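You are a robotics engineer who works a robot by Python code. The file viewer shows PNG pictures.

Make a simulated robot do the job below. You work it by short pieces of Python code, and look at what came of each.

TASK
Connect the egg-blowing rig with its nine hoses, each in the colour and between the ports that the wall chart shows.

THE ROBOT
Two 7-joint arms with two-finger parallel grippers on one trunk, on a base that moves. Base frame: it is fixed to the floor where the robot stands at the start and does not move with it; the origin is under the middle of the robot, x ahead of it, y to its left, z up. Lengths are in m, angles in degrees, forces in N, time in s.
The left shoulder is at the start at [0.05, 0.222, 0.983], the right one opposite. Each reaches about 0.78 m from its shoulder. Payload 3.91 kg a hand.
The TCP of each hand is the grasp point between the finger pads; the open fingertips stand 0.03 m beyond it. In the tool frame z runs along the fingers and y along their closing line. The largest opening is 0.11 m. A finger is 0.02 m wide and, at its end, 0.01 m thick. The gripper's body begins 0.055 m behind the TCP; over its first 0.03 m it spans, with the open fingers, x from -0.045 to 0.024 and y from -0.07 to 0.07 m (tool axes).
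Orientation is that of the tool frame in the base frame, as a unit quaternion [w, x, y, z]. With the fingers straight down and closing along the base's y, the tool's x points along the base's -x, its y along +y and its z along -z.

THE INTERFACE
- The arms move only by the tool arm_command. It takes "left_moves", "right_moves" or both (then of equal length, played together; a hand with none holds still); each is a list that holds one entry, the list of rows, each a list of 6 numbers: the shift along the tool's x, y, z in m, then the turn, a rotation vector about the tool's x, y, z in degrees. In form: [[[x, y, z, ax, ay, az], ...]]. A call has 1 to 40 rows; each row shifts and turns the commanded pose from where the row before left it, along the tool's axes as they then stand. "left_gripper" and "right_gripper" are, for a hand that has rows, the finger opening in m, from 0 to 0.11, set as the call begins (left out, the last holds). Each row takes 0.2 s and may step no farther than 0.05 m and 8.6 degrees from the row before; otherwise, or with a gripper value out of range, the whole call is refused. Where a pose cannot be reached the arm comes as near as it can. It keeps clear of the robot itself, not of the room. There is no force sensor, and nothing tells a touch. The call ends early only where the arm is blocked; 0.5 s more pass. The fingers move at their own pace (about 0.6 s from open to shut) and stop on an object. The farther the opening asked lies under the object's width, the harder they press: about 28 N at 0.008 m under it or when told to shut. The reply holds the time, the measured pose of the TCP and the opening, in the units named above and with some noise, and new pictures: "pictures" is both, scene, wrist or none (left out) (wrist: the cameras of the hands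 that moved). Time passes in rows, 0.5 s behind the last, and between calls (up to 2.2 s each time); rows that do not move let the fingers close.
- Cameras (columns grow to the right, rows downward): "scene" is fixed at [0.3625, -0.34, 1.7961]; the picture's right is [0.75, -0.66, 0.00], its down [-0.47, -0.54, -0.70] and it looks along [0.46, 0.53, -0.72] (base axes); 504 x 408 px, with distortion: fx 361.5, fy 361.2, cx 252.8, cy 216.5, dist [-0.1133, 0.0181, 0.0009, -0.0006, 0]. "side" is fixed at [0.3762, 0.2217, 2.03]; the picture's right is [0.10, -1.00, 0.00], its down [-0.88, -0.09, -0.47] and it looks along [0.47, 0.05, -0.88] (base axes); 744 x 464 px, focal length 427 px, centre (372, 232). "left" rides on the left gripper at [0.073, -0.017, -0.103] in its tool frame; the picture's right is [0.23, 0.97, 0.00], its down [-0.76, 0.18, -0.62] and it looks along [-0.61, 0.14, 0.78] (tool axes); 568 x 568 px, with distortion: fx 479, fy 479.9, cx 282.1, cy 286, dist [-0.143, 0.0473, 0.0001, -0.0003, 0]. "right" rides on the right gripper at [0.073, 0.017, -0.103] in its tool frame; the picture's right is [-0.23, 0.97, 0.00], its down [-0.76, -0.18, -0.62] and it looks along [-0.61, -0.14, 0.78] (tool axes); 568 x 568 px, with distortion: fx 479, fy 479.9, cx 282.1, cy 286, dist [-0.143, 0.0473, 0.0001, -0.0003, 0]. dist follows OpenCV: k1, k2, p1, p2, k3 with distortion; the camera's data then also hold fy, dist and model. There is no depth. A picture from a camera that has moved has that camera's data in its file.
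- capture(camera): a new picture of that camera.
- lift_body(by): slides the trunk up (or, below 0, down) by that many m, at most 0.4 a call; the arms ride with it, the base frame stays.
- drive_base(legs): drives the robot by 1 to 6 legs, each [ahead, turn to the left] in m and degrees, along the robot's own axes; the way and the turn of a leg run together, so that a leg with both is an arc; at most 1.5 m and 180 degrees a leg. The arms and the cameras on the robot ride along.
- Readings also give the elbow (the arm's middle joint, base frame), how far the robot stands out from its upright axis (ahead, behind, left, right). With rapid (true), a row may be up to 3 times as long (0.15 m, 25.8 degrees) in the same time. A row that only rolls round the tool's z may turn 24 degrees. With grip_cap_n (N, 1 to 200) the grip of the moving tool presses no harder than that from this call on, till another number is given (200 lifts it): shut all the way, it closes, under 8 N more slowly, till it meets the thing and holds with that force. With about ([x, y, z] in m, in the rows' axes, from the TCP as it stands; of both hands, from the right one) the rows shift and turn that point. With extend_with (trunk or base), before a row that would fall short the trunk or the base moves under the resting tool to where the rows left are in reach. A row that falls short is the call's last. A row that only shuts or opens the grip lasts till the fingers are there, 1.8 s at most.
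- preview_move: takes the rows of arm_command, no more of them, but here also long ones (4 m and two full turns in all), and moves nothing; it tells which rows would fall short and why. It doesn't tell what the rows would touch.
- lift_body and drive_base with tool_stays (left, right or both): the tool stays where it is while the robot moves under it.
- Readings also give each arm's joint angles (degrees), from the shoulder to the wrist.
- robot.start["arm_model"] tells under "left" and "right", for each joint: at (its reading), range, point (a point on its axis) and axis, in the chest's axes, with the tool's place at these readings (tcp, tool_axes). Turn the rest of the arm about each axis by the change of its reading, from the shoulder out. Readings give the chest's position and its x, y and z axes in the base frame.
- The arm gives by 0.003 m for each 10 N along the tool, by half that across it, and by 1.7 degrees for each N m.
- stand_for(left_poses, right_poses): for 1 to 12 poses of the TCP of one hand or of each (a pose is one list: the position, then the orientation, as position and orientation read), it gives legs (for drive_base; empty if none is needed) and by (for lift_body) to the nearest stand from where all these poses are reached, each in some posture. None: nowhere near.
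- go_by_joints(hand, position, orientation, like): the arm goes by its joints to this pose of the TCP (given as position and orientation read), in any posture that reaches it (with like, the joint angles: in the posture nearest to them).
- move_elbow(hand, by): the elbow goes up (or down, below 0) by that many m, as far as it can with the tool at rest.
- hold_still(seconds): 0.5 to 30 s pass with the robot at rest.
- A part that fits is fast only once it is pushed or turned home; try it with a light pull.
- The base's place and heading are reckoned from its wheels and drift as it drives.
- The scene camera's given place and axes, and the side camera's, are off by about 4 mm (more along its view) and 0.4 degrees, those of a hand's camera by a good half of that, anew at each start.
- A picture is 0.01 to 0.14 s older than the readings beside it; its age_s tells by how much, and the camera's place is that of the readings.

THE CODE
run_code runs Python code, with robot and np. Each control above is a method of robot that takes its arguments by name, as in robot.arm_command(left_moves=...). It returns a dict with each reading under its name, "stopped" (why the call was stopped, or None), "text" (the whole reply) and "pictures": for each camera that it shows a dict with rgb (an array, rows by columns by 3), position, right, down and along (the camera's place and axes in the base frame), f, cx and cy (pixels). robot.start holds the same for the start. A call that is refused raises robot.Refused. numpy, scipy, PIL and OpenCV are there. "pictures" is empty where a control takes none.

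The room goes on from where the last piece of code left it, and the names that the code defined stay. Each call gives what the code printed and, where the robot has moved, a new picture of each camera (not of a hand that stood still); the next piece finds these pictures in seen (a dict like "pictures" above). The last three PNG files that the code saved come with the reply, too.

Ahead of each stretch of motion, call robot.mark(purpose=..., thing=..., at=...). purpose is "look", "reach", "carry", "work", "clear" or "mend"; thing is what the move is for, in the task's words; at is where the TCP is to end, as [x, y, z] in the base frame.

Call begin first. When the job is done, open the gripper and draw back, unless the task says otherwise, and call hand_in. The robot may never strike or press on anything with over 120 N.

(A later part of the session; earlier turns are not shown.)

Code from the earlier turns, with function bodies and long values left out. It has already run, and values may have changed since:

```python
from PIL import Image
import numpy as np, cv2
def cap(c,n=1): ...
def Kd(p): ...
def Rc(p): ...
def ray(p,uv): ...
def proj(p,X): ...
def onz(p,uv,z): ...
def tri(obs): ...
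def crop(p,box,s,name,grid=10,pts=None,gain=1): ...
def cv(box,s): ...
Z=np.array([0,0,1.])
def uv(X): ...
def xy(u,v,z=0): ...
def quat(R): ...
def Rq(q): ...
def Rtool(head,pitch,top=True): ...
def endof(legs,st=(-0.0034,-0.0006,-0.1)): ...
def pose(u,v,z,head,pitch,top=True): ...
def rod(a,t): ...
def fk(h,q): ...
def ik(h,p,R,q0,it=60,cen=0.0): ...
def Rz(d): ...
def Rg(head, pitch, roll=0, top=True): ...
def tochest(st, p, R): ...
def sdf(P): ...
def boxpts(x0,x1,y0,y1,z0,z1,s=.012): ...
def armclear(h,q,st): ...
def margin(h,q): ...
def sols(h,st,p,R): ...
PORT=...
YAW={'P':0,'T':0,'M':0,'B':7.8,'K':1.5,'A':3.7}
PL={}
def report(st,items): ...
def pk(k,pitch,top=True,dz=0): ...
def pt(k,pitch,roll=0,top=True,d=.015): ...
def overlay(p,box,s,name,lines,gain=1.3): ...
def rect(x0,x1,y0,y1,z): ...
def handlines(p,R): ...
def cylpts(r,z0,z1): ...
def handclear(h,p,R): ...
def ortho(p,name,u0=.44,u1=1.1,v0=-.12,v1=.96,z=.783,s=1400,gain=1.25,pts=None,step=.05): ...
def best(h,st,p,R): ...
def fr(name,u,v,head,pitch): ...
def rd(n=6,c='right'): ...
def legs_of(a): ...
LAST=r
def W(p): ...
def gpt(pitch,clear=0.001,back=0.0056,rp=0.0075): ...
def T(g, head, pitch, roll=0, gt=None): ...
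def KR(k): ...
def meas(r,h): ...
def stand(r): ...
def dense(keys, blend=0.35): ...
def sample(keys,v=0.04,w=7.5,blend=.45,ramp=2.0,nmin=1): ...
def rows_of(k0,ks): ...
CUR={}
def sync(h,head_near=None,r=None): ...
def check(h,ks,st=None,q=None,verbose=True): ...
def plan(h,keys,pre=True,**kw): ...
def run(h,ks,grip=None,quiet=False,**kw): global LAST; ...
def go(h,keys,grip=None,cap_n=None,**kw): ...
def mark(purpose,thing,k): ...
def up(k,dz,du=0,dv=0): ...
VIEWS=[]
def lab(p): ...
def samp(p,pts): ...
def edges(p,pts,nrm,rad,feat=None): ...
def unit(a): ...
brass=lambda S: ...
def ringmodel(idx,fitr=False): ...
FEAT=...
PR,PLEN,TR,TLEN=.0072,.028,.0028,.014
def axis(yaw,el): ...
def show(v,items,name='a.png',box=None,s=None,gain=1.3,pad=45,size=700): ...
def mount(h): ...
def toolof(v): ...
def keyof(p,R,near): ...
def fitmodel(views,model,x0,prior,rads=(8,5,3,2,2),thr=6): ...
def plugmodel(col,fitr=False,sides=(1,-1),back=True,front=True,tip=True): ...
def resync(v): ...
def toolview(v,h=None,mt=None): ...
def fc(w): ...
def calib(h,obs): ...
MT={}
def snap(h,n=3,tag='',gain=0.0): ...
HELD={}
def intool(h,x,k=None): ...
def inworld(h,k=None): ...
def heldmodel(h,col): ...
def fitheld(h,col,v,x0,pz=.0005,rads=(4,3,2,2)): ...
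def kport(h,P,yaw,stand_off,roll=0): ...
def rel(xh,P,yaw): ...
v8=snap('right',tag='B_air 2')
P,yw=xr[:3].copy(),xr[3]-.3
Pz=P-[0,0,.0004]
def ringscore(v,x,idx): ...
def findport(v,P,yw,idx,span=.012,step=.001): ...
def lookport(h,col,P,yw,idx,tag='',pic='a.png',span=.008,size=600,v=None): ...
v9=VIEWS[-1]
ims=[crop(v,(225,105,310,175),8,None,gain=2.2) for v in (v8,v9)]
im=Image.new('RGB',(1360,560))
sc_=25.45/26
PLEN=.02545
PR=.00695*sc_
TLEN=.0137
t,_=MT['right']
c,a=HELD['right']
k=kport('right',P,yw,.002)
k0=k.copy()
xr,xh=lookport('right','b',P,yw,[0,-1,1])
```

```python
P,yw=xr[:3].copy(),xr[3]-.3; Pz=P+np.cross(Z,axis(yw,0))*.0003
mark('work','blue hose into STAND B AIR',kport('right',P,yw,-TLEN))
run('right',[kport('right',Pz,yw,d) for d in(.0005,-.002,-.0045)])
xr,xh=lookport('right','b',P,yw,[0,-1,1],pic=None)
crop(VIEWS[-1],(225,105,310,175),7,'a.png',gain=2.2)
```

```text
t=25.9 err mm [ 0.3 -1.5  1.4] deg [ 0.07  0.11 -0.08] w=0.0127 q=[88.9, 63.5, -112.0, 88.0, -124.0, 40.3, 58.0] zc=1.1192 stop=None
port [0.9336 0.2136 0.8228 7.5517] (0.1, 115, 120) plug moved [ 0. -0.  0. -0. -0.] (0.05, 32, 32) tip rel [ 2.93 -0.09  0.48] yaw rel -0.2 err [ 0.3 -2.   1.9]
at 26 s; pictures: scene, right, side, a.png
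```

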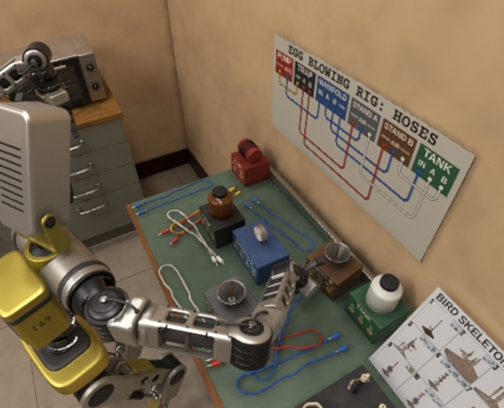

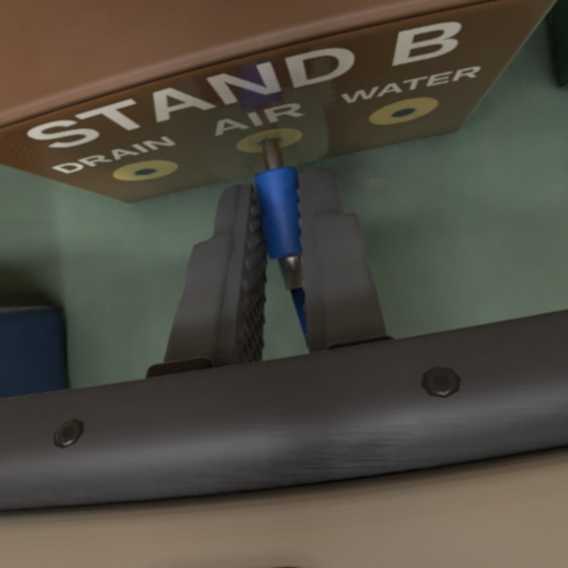

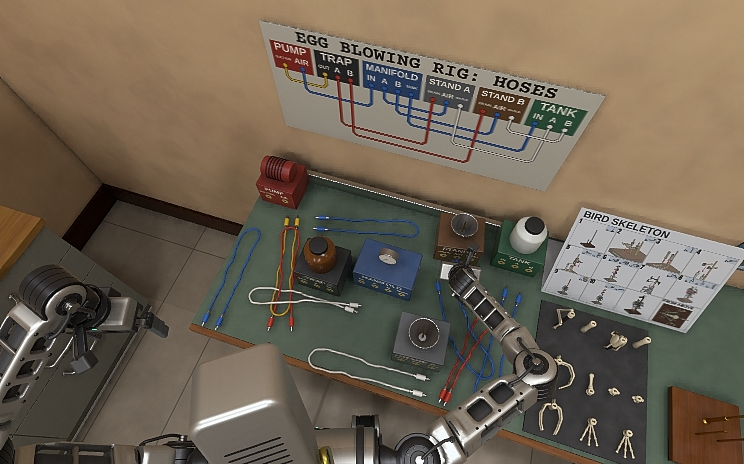

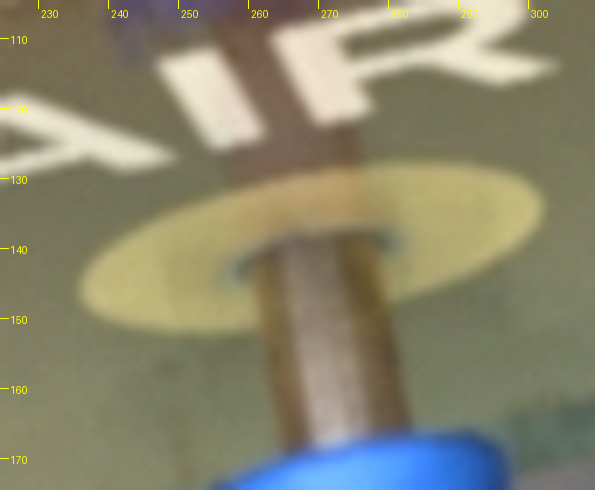

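```python
run('right',[kport('right',Pz,yw,d) for d in(-.008,-.0115,-.0145,-.0165)])
xr,xh=lookport('right','b',P,yw,[-1,1],pic=None)
crop(VIEWS[-1],(225,125,325,215),6,'a.png',gain=2.2)
```

```text
t=26.9 err mm [-2.2 -0.7 -0.3] deg [-0.05  0.35 -0.23] w=0.0127 q=[88.6, 61.7, -111.7, 85.0, -121.8, 40.0, 56.1] zc=1.1188 stop=None
port [0.9366 0.2139 0.8228 7.5523] (0.23, 79, 80) plug moved [-0.  -0.   0.  -0.5 -0. ] (0.13, 32, 32) tip rel [11.91 -0.31  0.47] yaw rel -0.7 err [-2.4 -1.2  0.7]
at 27 s; pictures: scene, right, side, a.png
```

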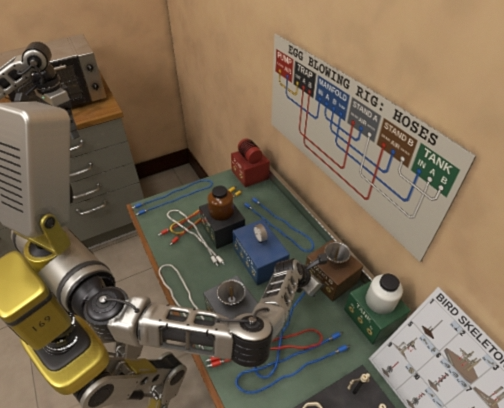

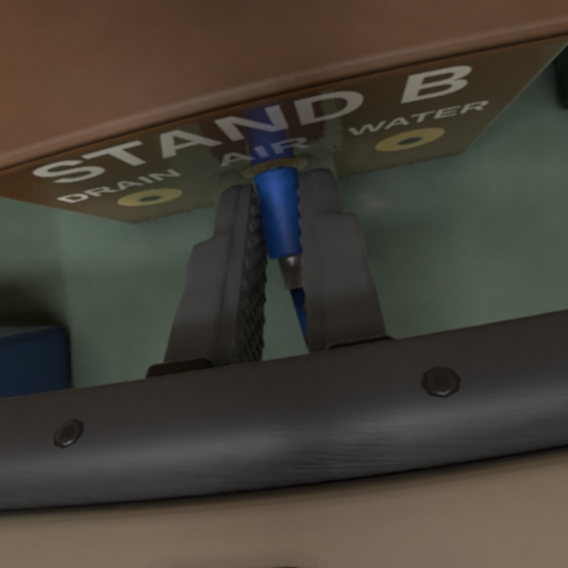

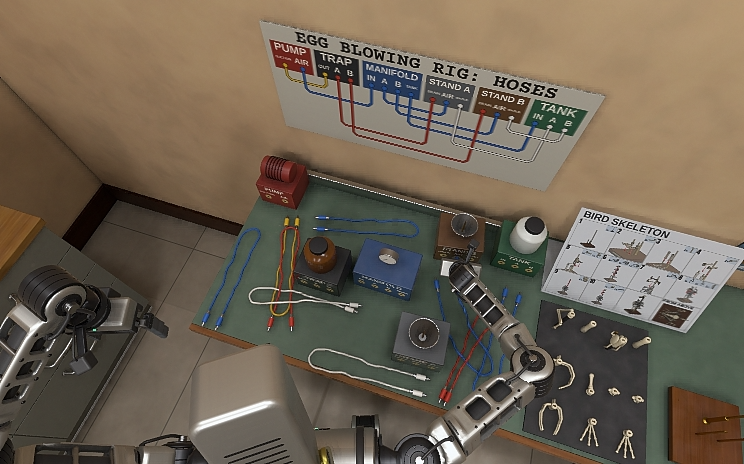

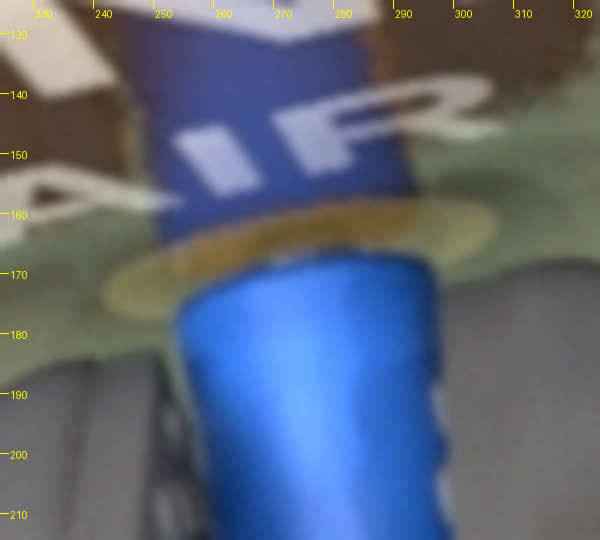

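```python
run('right',[kport('right',Pz,yw,d) for d in(-.018,-.0195)])
xr,xh=lookport('right','b',xr[:3],yw,[-1,1],pic=None,span=.004)
crop(VIEWS[-1],(225,125,325,215),6,'a.png',gain=2.2)
```

```text
t=27.4 err mm [-4.1 -1.5  0.4] deg [ 0.02  0.58 -0.19] w=0.0127 q=[88.6, 61.5, -111.6, 84.5, -121.1, 39.9, 55.4] zc=1.1187 stop=None
port [0.938  0.2141 0.8228 7.5498] (0.24, 79, 80) plug moved [-0.1 -0.  -0.  -0.5  0. ] (0.07, 32, 32) tip rel [13.44 -0.3   0.43] yaw rel -0.6 err [-4.3 -1.3  0.9]
at 27 s; pictures: scene, side, a.png
```

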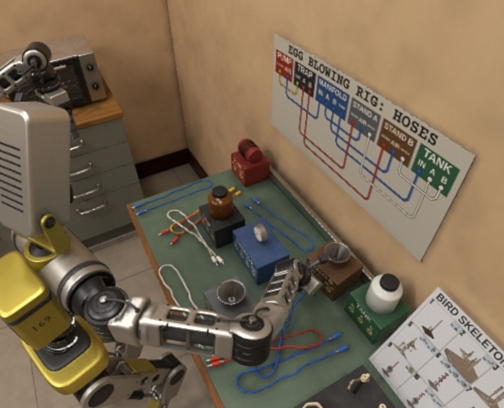

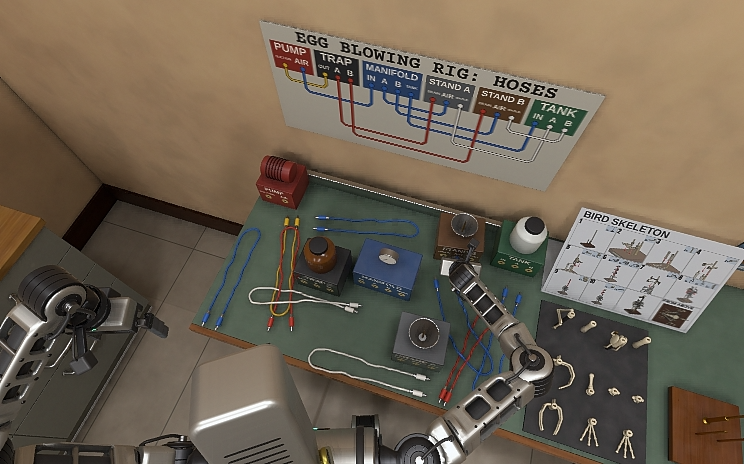

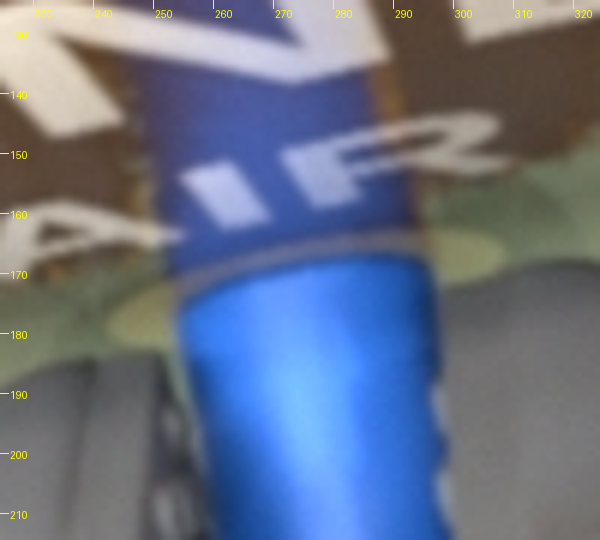

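```python
run('right',[kport('right',Pz,yw,d) for d in(-.015,-.0115)])
xr,xh=lookport('right','b',P,yw,[-1,1],pic=None,span=.005)
```

```text
t=28.1 err mm [ 3.5 -0.5  0. ] deg [ 0.09  0.01 -0.08] w=0.0127 q=[88.4, 62.1, -111.4, 85.5, -122.8, 39.7, 56.6] zc=1.1201 stop=None
port [0.93   0.2131 0.8229 7.4647] (0.19, 78, 80) plug moved [-0.1 -0.  -0.  -0.4  0. ] (0.05, 32, 32) tip rel [13.49 -0.25  0.34] yaw rel -0.4 err [ 3.5 -0.5  0.6]
at 28 s; pictures: scene, side
```

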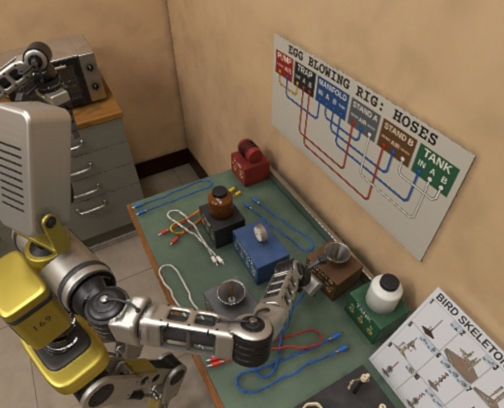

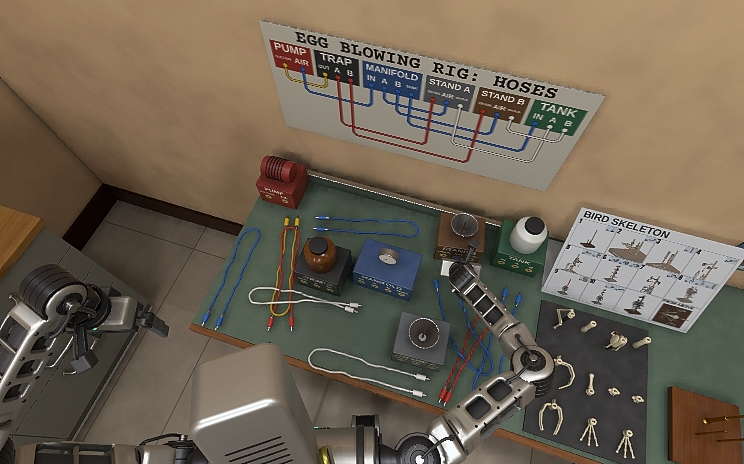

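```python
def fixed(c,n=3):
    p=cap(c,n); return p
S=fixed('side'); ortho(S,'a.png',.48,1.0,-.08,.5,z=.788,s=1700)
```

```text
at 28 s; pictures: a.png
```

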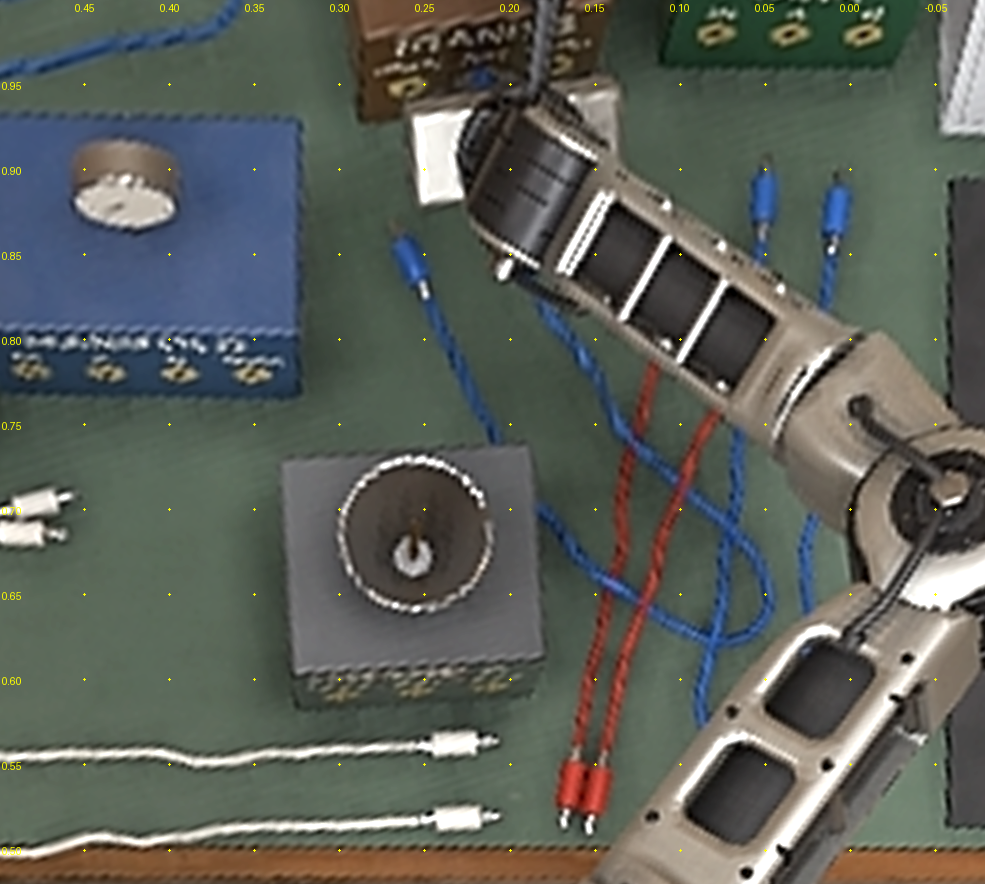

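```python
SOFF=np.array([-.005,-.006,0]); ZP=.789; HC=.0073
OFF=np.array([0.003,-0.006,0.003])
def gpt(pitch,over=.0007):
    p=np.radians(pitch); f=np.array([np.cos(p),0,np.sin(p)]); up_=np.array([np.sin(p),0,-np.cos(p)])
    return np.array([-.01,0,.03])+f*(.02*np.cos(p)-.010)+up_*(HC+over)
def plugscore(v,col,c,yaw):
    a=axis(yaw,0);s=np.cross(Z,a)
    I=np.array([c+a*i*PLEN+s*j*PR+Z*PR*np.sqrt(1-j*j) for i in(-.42,-.2,0,.2,.42) for j in(-.75,0,.75)])
    O=np.array([c+a*i*PLEN+s*j*PR for i in(-.4,0,.4) for j in(-1.3,1.3)]+[c+a*i*PLEN+s*j*PR+Z*.002 for i in(-.62,.62) for j in(-.75,.75)])
    f=FEAT[col](samp(v,proj(v,np.vstack([I,O])))); return f[:len(I)].mean()-f[len(I):].mean()
def findplug(v,col,c,yaw,span=.012,dy=(-16,-8,0,8,16),z=None):
    g=np.arange(-span,span+1e-6,.002); z=ZP if z is None else z
    b=max((plugscore(v,col,np.array([c[0]+i,c[1]+j,z]),yaw+y),i,j,y) for i in g for j in g for y in dy)
    m=plugmodel(col,True,tip=False); m2=lambda x,v:m(np.r_[x[:6],PLEN,TR,TLEN],v)[:-1]
    x,e=fitmodel([v],m2,[c[0]+b[1],c[1]+b[2],z,yaw+b[3],0,PR],[.005,.005,.004,10,.3,.0003],rads=(6,4,3,2,2)); return x,e,m2
def lookplug(h,col,c,yaw,span=.012,pic='a.png',gain=0.,size=450,**kw):
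    v=snap(h,gain=gain); x,e,m=findplug(v,col,c,yaw,span,**kw); corner=CUR[h][:3]+KR(CUR[h])@[-.01,0,.03]
    print('plug',x[:4],'r %.2f'%(x[5]*1e3),e,'above corner %.1f'%((x[2]-corner[2])*1e3),'err',np.round(v['err']*[1e3,1e3,1e3,1,1,1],1))
    if pic: show(v,[a[0] for a in m(x,v)],pic,size=size,gain=1.4,pad=75)
    return x
def release(h,keys,grip=.03,neutral=.002,**kw):
    a=inworld(h); k0=CUR[h].copy(); k0[:3]+=axis(a[3],0)*neutral
    k1=k0.copy(); k1[:3]+=-KR(k0)[:,2]*.03+Z*.005
    ks=np.vstack([k0,k0,sample([k0,k1]+list(keys),**kw)]); check(h,ks); return ks
g=T(np.array([.848,.258,ZP])+SOFF,25,33)
ks=release('right',[up(g,.04)],v=.03,w=6)
mark('reach','blue hose plug for MANIFOLD B',g)
run('right',ks,grip=.03)
x=lookplug('right','b',np.array([.848,.258,ZP])+SOFF,25,gain=.7)
```

```text
rows 9 hand (np.float64(0.036), 'M:body', 8) arm 0.050 margin 39 bad [] q [  78.   70.  -96.  101. -117.   45.   37.]
t=30.1 err mm [ 1.5 -2.3  0.9] deg [ 0.18 -0.02 -0.32] w=0.0299 q=[90.9, 69.1, -112.2, 100.7, -115.6, 40.9, 39.9] zc=1.1228 stop=None
plug [ 0.8419  0.2518  0.7902 24.0708] r 6.68 (0.02, 52, 52) above corner -31.4 err [ 1.7 -2.5  0.9 -0.2  0.   0.2]
at 30 s; pictures: scene, right, side, a.png
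```

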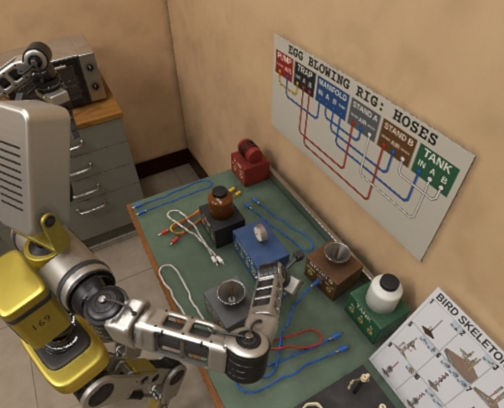

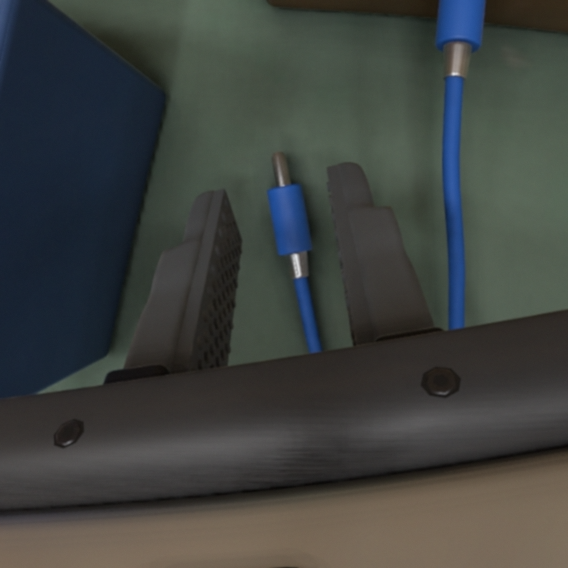

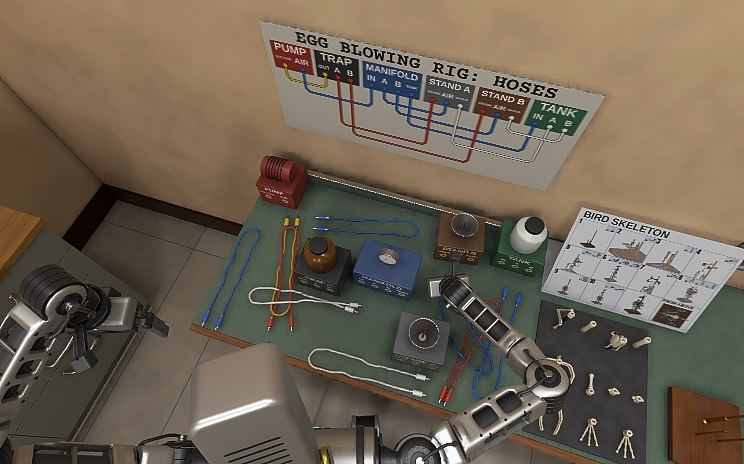

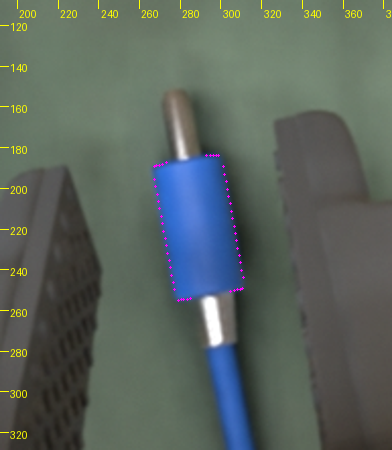

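```python
def grasp(h,col,x,pitch,pic='a.png',grip=None,roll=0):
    g=T(x[:3],x[3],pitch,roll); ks=sample([CUR[h],up(g,.012),g],v=.018,w=4,blend=.3); check(h,ks[-2:]); run(h,ks,grip=grip)
    x=lookplug(h,col,x[:3],x[3],span=.004,dy=(0,),pic=None,z=x[2])
    hc=x[2]-(CUR[h][:3]+KR(CUR[h])@[-.01,0,.03])[2]
    if hc<.0055:
        run(h,[up(CUR[h],hc-HC)]); x=lookplug(h,col,x[:3],x[3],span=.004,dy=(0,),pic=None,z=x[2])
    return close(h,col,x,pic)
def close(h,col,x,pic='a.png'):
    run(h,[CUR[h]],grip=0.)
    c,a=intool(h,x); c[1]=0; a[1]=0; HELD[h]=(c,unit(a)); x0=inworld(h)
    v=snap(h); xh,e,m=fitheld(h,col,v,x0,.0004,rads=(6,4,3,2)); HELD[h]=intool(h,xh)
    print('held',HELD[h],e,np.round((xh-x0)*[1e3,1e3,1e3,1,1],1))
    if pic: show(v,[a[0] for a in m(xh,v)],pic,size=450,gain=1.5,pad=50)
    assert .0112<LAST[h+'_gripper_width']<.0145,'odd opening'
grasp('right','b',x,33)
def portguess(k): return np.r_[PORT[k][:2]+OFF[:2],.8235],YAW[k[0]]
P,yw=portguess('M_B'); print(P)
for roll in (-10,-15,-20,-25):
    print(roll,[handclear('right',kport('right',P,yw,d,roll)[:3]-OFF,KR(kport('right',P,yw,d,roll))) for d in(.012,-TLEN)])
k=kport('right',P,yw,.012,-20)
def K(h,c,head,roll=0,pitch=None):
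    c0,a=HELD[h]; pitch=np.degrees(np.arctan2(a[2],a[0])) if pitch is None else pitch; R=Rg(head,pitch,roll); return np.r_[np.array(c)-R@c0,head,pitch,roll]
ks=plan('right',[K('right',[.82,.27,.90],45),K('right',[.745,.36,.925],50,-8),up(k,.06,0,.012),k],v=.025,w=6)
```

```text
rows 2 hand (np.float64(0.019), 'Acyl:wrist', 1) arm 0.021 margin 37 bad [] q [  80.   67. -107.   98. -123.   38.   44.]
t=31.5 err mm [-0.1 -0.4  0.2] deg [0.19 0.13 0.03] w=0.0299 q=[85.0, 66.5, -112.6, 97.9, -121.6, 36.4, 45.4] zc=1.1228 stop=None
plug [ 0.8421  0.2513  0.7897 23.8098] r 6.74 (0.03, 52, 52) above corner 7.5 err [-0.1  0.1  0.6  0.  -0.1  0.3]
t=32.0 err mm [ 0.  -0.3  0.2] deg [0.19 0.13 0.03] w=0.0126 q=[85.0, 66.5, -112.6, 97.9, -121.6, 36.4, 45.4] zc=1.1228 stop=None
held (array([-0.0001,  0.0005,  0.0275]), array([ 0.8387, -0.0032,  0.5446])) (0.04, 32, 32) [ 0.3 -0.4  0.   0.2  0. ]
[0.7651 0.3852 0.8235]
-10 [(np.float64(0.019694079042210606), 'A:body'), (np.float64(0.01812323259270776), 'A:body')]
-15 [(np.float64(0.02619544677922365), 'A:body'), (np.float64(0.024661568222433414), 'A:body')]
-20 [(np.float64(0.03283201498065644), 'A:body'), (np.float64(0.03131070165074186), 'A:body')]
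-25 [(np.float64(0.03949753097106131), 'A:body'), (np.float64(0.033619473503600554), 'M:body')]
rows 21 hand (np.float64(0.023), 'M:body', 0) arm 0.026 margin 17 bad [] q [  91.   28. -117.  110. -126.   92.  103.]
preview: every row is in reach
at 32 s; pictures: scene, right, side, a.png
```

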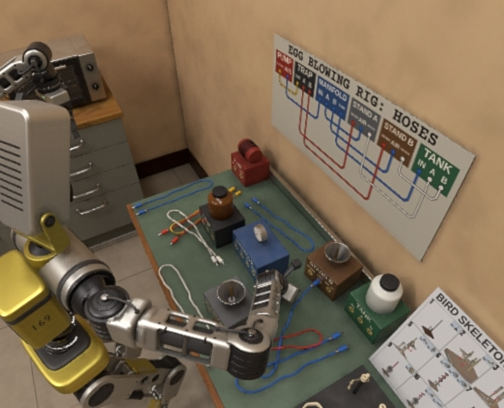

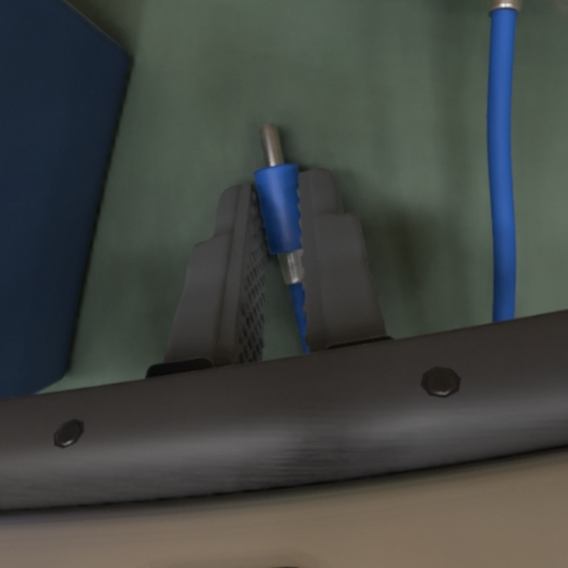

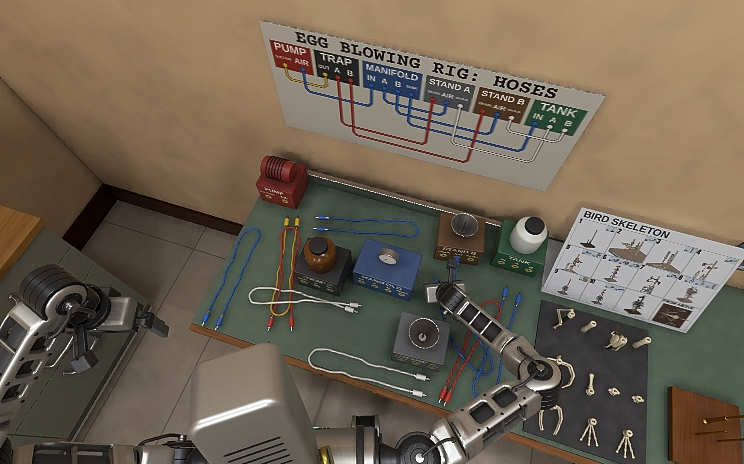

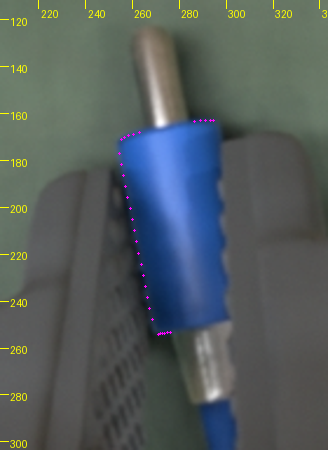

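```python
FING=boxpts(-.011,.011,-.02,.02,-.03,.031,.01)
def tipclear(h,ks,held=True):
    w=(9,'',0)
    for i,k in enumerate(ks):
        P=FING
        if held: c,a=HELD[h]; P=np.r_[P,c+np.outer(np.linspace(-.025,.027,8),a)]
        D,N=sdf(P@KR(k).T+k[:3]-OFF); D=D[:-1]; w=min(w,(round(float(D.min()),3),N[D.min(1).argmin()],i))
    print('fingers/plug',w); return w[0]
ROLL=-15; k=kport('right',P,yw,.014,ROLL)
ks=plan('right',[K('right',[.83,.262,.91],45),K('right',[.745,.36,.93],50,-8),up(k,.07,0,.012),k],v=.025,w=6,pre=False)
assert tipclear('right',ks)>.008
mark('carry','blue hose to MANIFOLD B',kport('right',P,yw,-TLEN,ROLL))
run('right',ks)
snap('right',gain=.7)
xr,xh=lookport('right','b',P,yw,[0,-1,1,2],span=.012,size=500)
```

```text
rows 22 hand (np.float64(0.024), 'M:body', 0) arm 0.027 margin 17 bad [] q [  90.   32. -115.  113. -129.   90.  104.]
fingers/plug (0.013, 'M', 18)
t=36.7 err mm [ 1.4 -1.2  2.6] deg [-0.13  0.42 -0.14] w=0.0126 q=[89.0, 32.2, -113.0, 112.2, -129.1, 90.2, 102.6] zc=1.1225 stop=None
port [ 0.7662  0.3847  0.8243 -1.6092] (0.12, 133, 160) plug moved [-0.1 -0.1 -0.1 -0.5 -0. ] (0.04, 32, 32) tip rel [-13.99  -0.83   0.96] yaw rel 1.0 err [ 0.5 -0.2  0.9]
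at 37 s; pictures: scene, right, side, a.png
```

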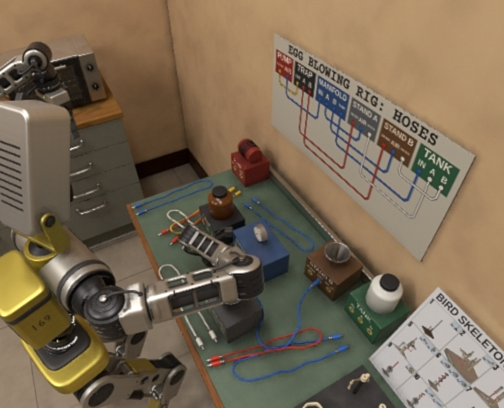

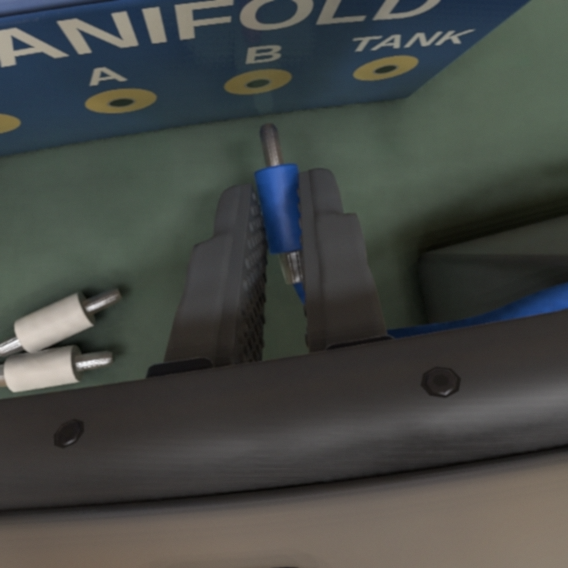

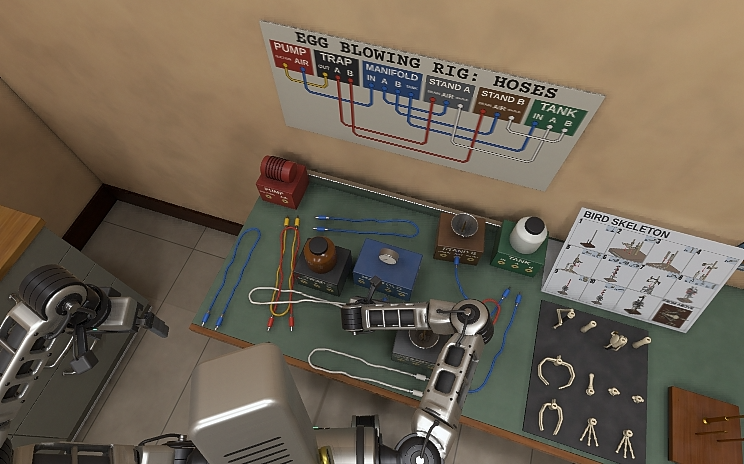

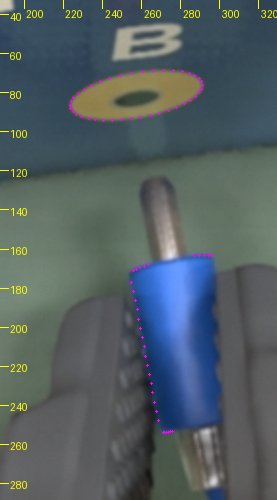

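```python
def insert(h,col,xr,xh,idx,roll,thing,skip=False):
    HELD[h]=intool(h,xh); P,yw=xr[:3].copy(),xr[3]; dz=Z*.0003; nb=[i for i in idx if i!=0]
    mark('work',thing,kport(h,P,yw,-TLEN,roll))
    if not skip:
        run(h,sample([CUR[h],kport(h,P+dz,yw,.002,roll)],v=.008,ramp=1),quiet=True)
        xr,xh=lookport(h,col,P,yw,idx,pic=None,span=.004); P=xr[:3].copy()
    r=rel(xh,xr[:3],xr[3]); assert abs(r[1])<3 and abs(r[2])<3.5 and -5<r[0]<0
    first=[.0017] if max(abs(r[1]),abs(r[2]-.3))>.8 else []
    run(h,[kport(h,P+dz,yw,d,roll) for d in first+[.0003,-.002,-.0045]],quiet=True)
    xr,xh=lookport(h,col,P,yw,idx,pic=None,span=.005); r=rel(xh,xr[:3],xr[3])
    if r[0]<1.5:
        crop(VIEWS[-1],(215,85,325,195),6,'a.png',gain=2); print('NOT IN'); return False
    return seat(h,col,P,yw,nb,roll)
def seat(h,col,P,yw,nb,roll):
    dz=Z*.0003; n=axis(yw,0)
    run(h,[kport(h,P+dz,yw,d,roll) for d in(-.008,-.012,-.016,-.0195)],quiet=True)
    xr,xh=lookport(h,col,P+n*.005,yw,nb,pic=None,span=.004); r=rel(xh,xr[:3],xr[3]); d=-.0195
    while r[0]<13.0 and d>-.0225:
        d-=.002; run(h,[kport(h,P+dz,yw,d,roll)],quiet=True); xr,xh=lookport(h,col,xr[:3],yw,nb,pic=None,span=.004); r=rel(xh,xr[:3],xr[3])
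    if r[0]<12.9: crop(VIEWS[-1],(215,115,325,225),6,'a.png',gain=2); print('NOT HOME'); return False
    HELD[h]=intool(h,xh); r0=r[0]
    run(h,[kport(h,P+dz,yw,d,roll) for d in(-.015,-.0115)],quiet=True)
    xr,xh=lookport(h,col,P-n*.002,yw,nb,pic=None,span=.004); r=rel(xh,xr[:3],xr[3])
    crop(VIEWS[-1],(215,125,335,215),4,'a.png',gain=1.8)
    print('HOLDS' if r[0]>max(12.8,r0-.5) else 'CAME LOOSE',r0,r[0]); return r[0]>max(12.8,r0-.5)
insert('right','b',xr,xh,[0,-1,1,2],ROLL,'blue hose into MANIFOLD B')
```

```text
port [ 0.7683  0.3846  0.8245 -1.7995] (0.19, 136, 160) plug moved [ 0.  -0.  -0.   0.1 -0. ] (0.04, 32, 32) tip rel [-4.07  0.06  0.08] yaw rel 0.3 err [-1.2  1.4  0. ]
port [ 0.7697  0.3847  0.823  -1.739 ] (0.24, 128, 160) plug moved [-0.  -0.  -0.1  0.1 -0. ] (0.06, 32, 32) tip rel [ 3.05 -0.07  1.68] yaw rel 0.3 err [-2.6  1.1  0.7]
port [ 0.7745  0.3845  0.823  -1.6016] (0.29, 90, 120) plug moved [-0.2 -0.  -0.1  0.3 -0. ] (0.23, 32, 32) tip rel [13.1   0.01  1.62] yaw rel 0.3 err [-8.5  1.6  1.7]
port [ 0.7668  0.3846  0.8227 -1.6293] (0.36, 96, 120) plug moved [ 0.1 -0.  -0.1 -0.  -0. ] (0.1, 32, 32) tip rel [13.05  0.03  1.93] yaw rel -0.0 err [-0.8  0.7  1.5]
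HOLDS 13.1 13.05
at 41 s; pictures: scene, right, side, a.png
```

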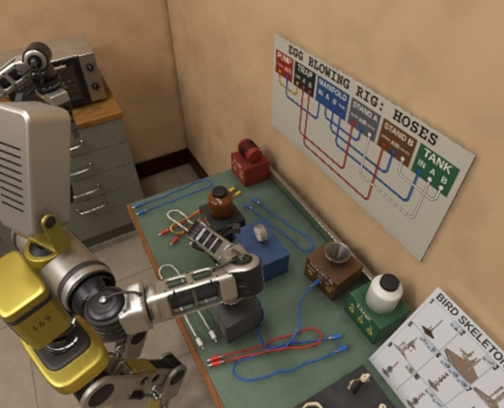

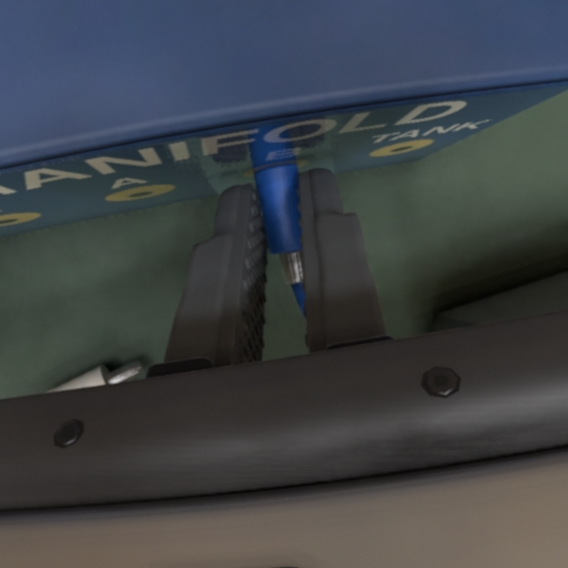

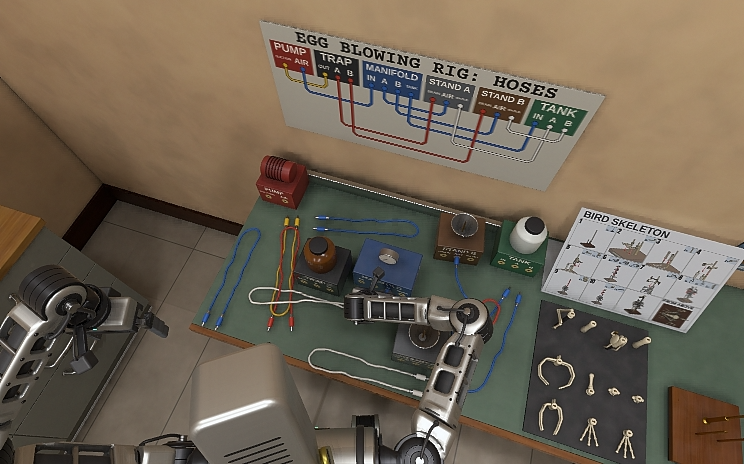

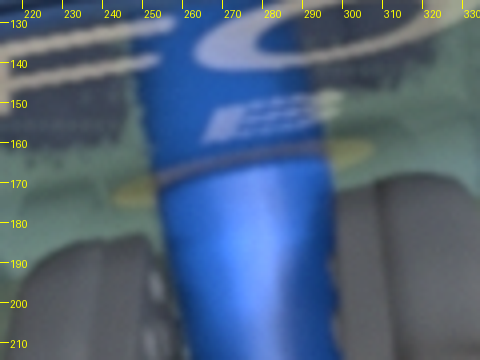

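```python
c=PL['bR1'][0]+SOFF; c[2]=ZP; g=T(c,-2,38)
ks=release('right',[np.r_[.70,.38,.96,5,33,-8],np.r_[.79,.12,.975,0,38,0],up(g,.045)],v=.04,w=7); assert tipclear('right',ks[3:],False)>.004
print(robot.preview_move(right_moves=[rows_of(CUR['right'],ks)])['text'])
mark('reach','blue hose plug for TANK IN',g)
run('right',ks,grip=.03)
x=lookplug('right','b',c,-2,gain=.7)
ortho(fixed('scene'),'b.png',.48,1.0,-.08,.6,z=.788,s=1300)
```

```text
rows 18 hand (np.float64(0.026), 'A:body', 0) arm 0.068 margin 14 bad [] q [  80.   85. -100.   90. -118.   38.   43.]
fingers/plug (0.016, 'M', 0)
every row is in reach
t=44.9 err mm [-2.4 -0.6  0.2] deg [0.21 0.05 0.29] w=0.0298 q=[88.6, 84.4, -111.1, 89.6, -117.6, 35.6, 44.4] zc=1.1243 stop=None
plug [  0.8778   0.0414   0.7898 -20.3609] r 6.73 (0.02, 52, 52) above corner -37.1 err [-2.4 -0.5  1.3  0.3 -0.   0.3]
at 45 s; pictures: scene, right, side, a.png, b.png
```

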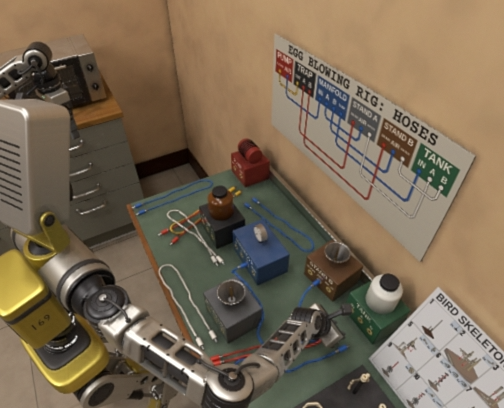

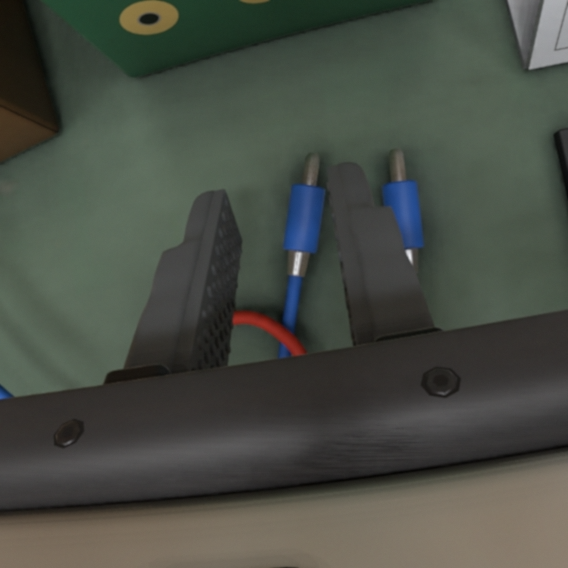

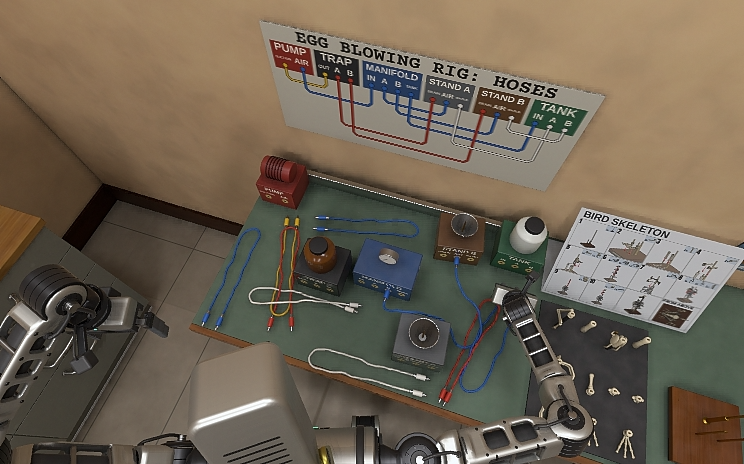

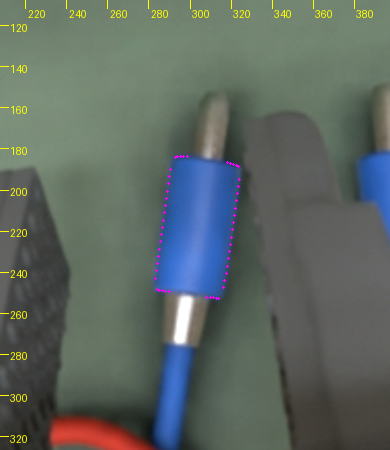

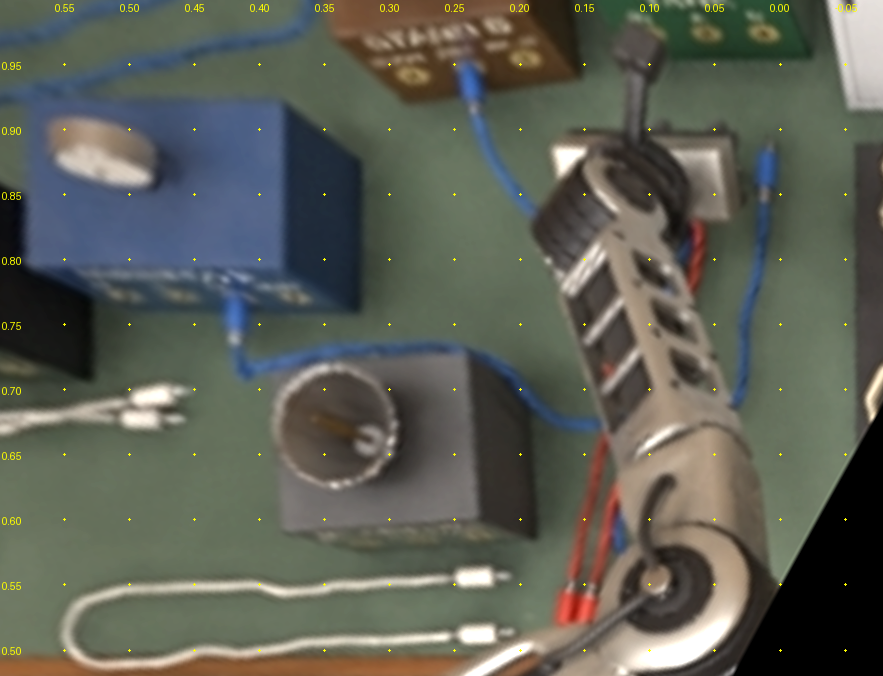

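```python
grasp('right','b',x,38,pic=None)
P,yw=portguess('K_in'); yw-=1; ROLL=0
k=kport('right',P,yw,.014,ROLL)
ks=plan('right',[up(CUR['right'],.034,-.003),up(k,0,-.008),k],v=.02,w=5,pre=False)
assert tipclear('right',ks)>.008
mark('carry','blue hose to TANK IN',kport('right',P,yw,-TLEN,ROLL))
run('right',ks)
snap('right',gain=.7)
xr,xh=lookport('right','b',P,yw,[0,-1,-2],span=.012,pic=None)
```

```text
rows 2 hand (np.float64(0.045), 'table:body', 1) arm 0.086 margin 29 bad [] q [  78.   76. -107.   86. -135.   44.   78.]
t=46.7 err mm [-0.6  1.3 -2. ] deg [-0.4  -0.41 -0.14] w=0.0298 q=[80.9, 75.5, -111.0, 86.3, -135.5, 43.5, 80.3] zc=1.1243 stop=None
plug [  0.8761   0.0411   0.7897 -20.0442] r 6.82 (0.03, 52, 52) above corner 7.9 err [ 0.3  1.2 -1.1 -0.2  0.5 -0.2]
t=47.3 err mm [-0.7  1.5 -2. ] deg [-0.11  0.04 -0.19] w=0.0126 q=[81.0, 75.5, -111.0, 86.3, -134.9, 43.5, 79.7] zc=1.1242 stop=None
held (array([-0.0011, -0.    ,  0.0267]), array([ 0.7877, -0.0122,  0.616 ])) (0.27, 32, 32) [ 0.7 -0.2  0.2  0.7 -0. ]
rows 8 hand (np.float64(0.051), 'table:body', 0) arm 0.090 margin 30 bad [] q [  75.   75.  -95.   80. -117.   37.   42.]
fingers/plug (0.014, 'K', 7)
t=49.3 err mm [-0.6  0.4 -3. ] deg [ 0.06 -0.04 -0.36] w=0.0126 q=[88.0, 73.3, -113.1, 79.9, -114.8, 33.3, 45.4] zc=1.1227 stop=None
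port [ 0.9564  0.0778  0.8236 -0.7258] (0.14, 110, 120) plug moved [-0.1 -0.2  0.  -0.7 -0. ] (0.04, 32, 32) tip rel [-13.31   1.61  -2.09] yaw rel 0.4 err [-0.1 -0.  -0.9]
at 49 s; pictures: scene, right, side
```

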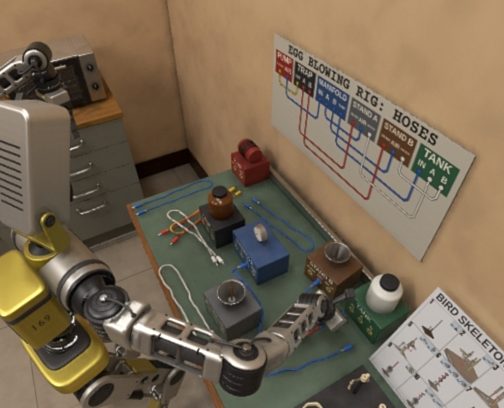

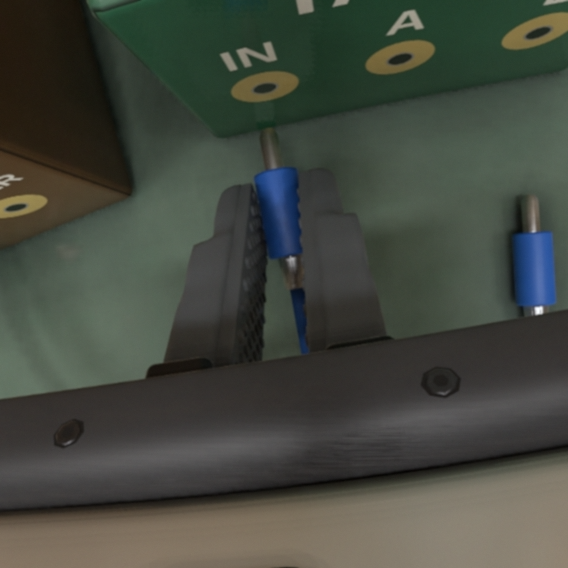

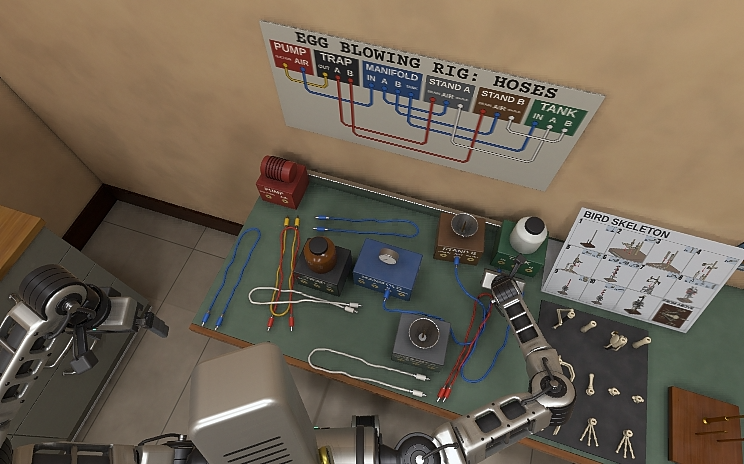

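```python
AIM=.0008
def insert(h,col,xr,xh,idx,roll,thing,skip=False):
    HELD[h]=intool(h,xh); P,yw=xr[:3].copy(),xr[3]; nb=[i for i in idx if i!=0]
    dz=Rg(yw,0,roll)[:,2]*-AIM
    mark('work',thing,kport(h,P,yw,-TLEN,roll))
    if not skip:
        run(h,sample([CUR[h],kport(h,P+dz,yw,.007,roll),kport(h,P+dz,yw,.002,roll)],v=.007,ramp=1),quiet=True)
        xr,xh=lookport(h,col,P,yw,idx,pic=None,span=.004); P=xr[:3].copy()
    r=rel(xh,xr[:3],xr[3]); assert abs(r[1])<3 and abs(r[2])<3.8 and -5.5<r[0]<0.3
    first=[.0017] if max(abs(r[1]),abs(r[2]-AIM*1e3))>.8 else []
    run(h,[kport(h,P+dz,yw,d,roll) for d in first+[.0003,-.002,-.0045]],quiet=True)
    xr,xh=lookport(h,col,P,yw,idx,pic=None,span=.005); r=rel(xh,xr[:3],xr[3])
    if r[0]<1.5:
        crop(VIEWS[-1],(215,85,325,195),6,'a.png',gain=2); print('NOT IN'); return False
    return seat(h,col,P+dz-Z*.0003,yw,nb,roll)
insert('right','b',xr,xh,[0,-1,-2],ROLL,'blue hose into TANK IN')
ortho(fixed('side'),'b.png',.48,1.0,-.08,.45,z=.788,s=1500)
```

```text
port [ 0.9556  0.0777  0.8243 -0.9902] (0.16, 106, 120) plug moved [ 0.  0. -0.  0.  0.] (0.03, 32, 32) tip rel [-1.17  0.09  0.1 ] yaw rel 0.3 err [ 1.4 -0.4 -0.3]
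port [ 0.957   0.0779  0.8249 -0.9637] (0.08, 100, 120) plug moved [ 0.1  0.   0.   0.  -0. ] (0.08, 32, 32) tip rel [ 3.21 -0.17  0.15] yaw rel 0.3 err [ 0.   0.1 -1.4]
port [ 0.9616  0.0777  0.8242 -0.4983] (0.31, 65, 80) plug moved [-0.   0.  -0.1 -0.   0. ] (0.1, 32, 32) tip rel [13.44 -0.09  0.79] yaw rel -0.3 err [-4.6 -0.2 -0.5]
port [ 0.9538  0.0778  0.8243 -0.5597] (0.23, 66, 80) plug moved [ 0.   0.  -0.1 -0.   0. ] (0.08, 32, 32) tip rel [13.36 -0.03  0.67] yaw rel -0.2 err [ 2.2  0.1 -1.2]
HOLDS 13.44 13.36
at 53 s; pictures: scene, right, side, a.png, b.png
```

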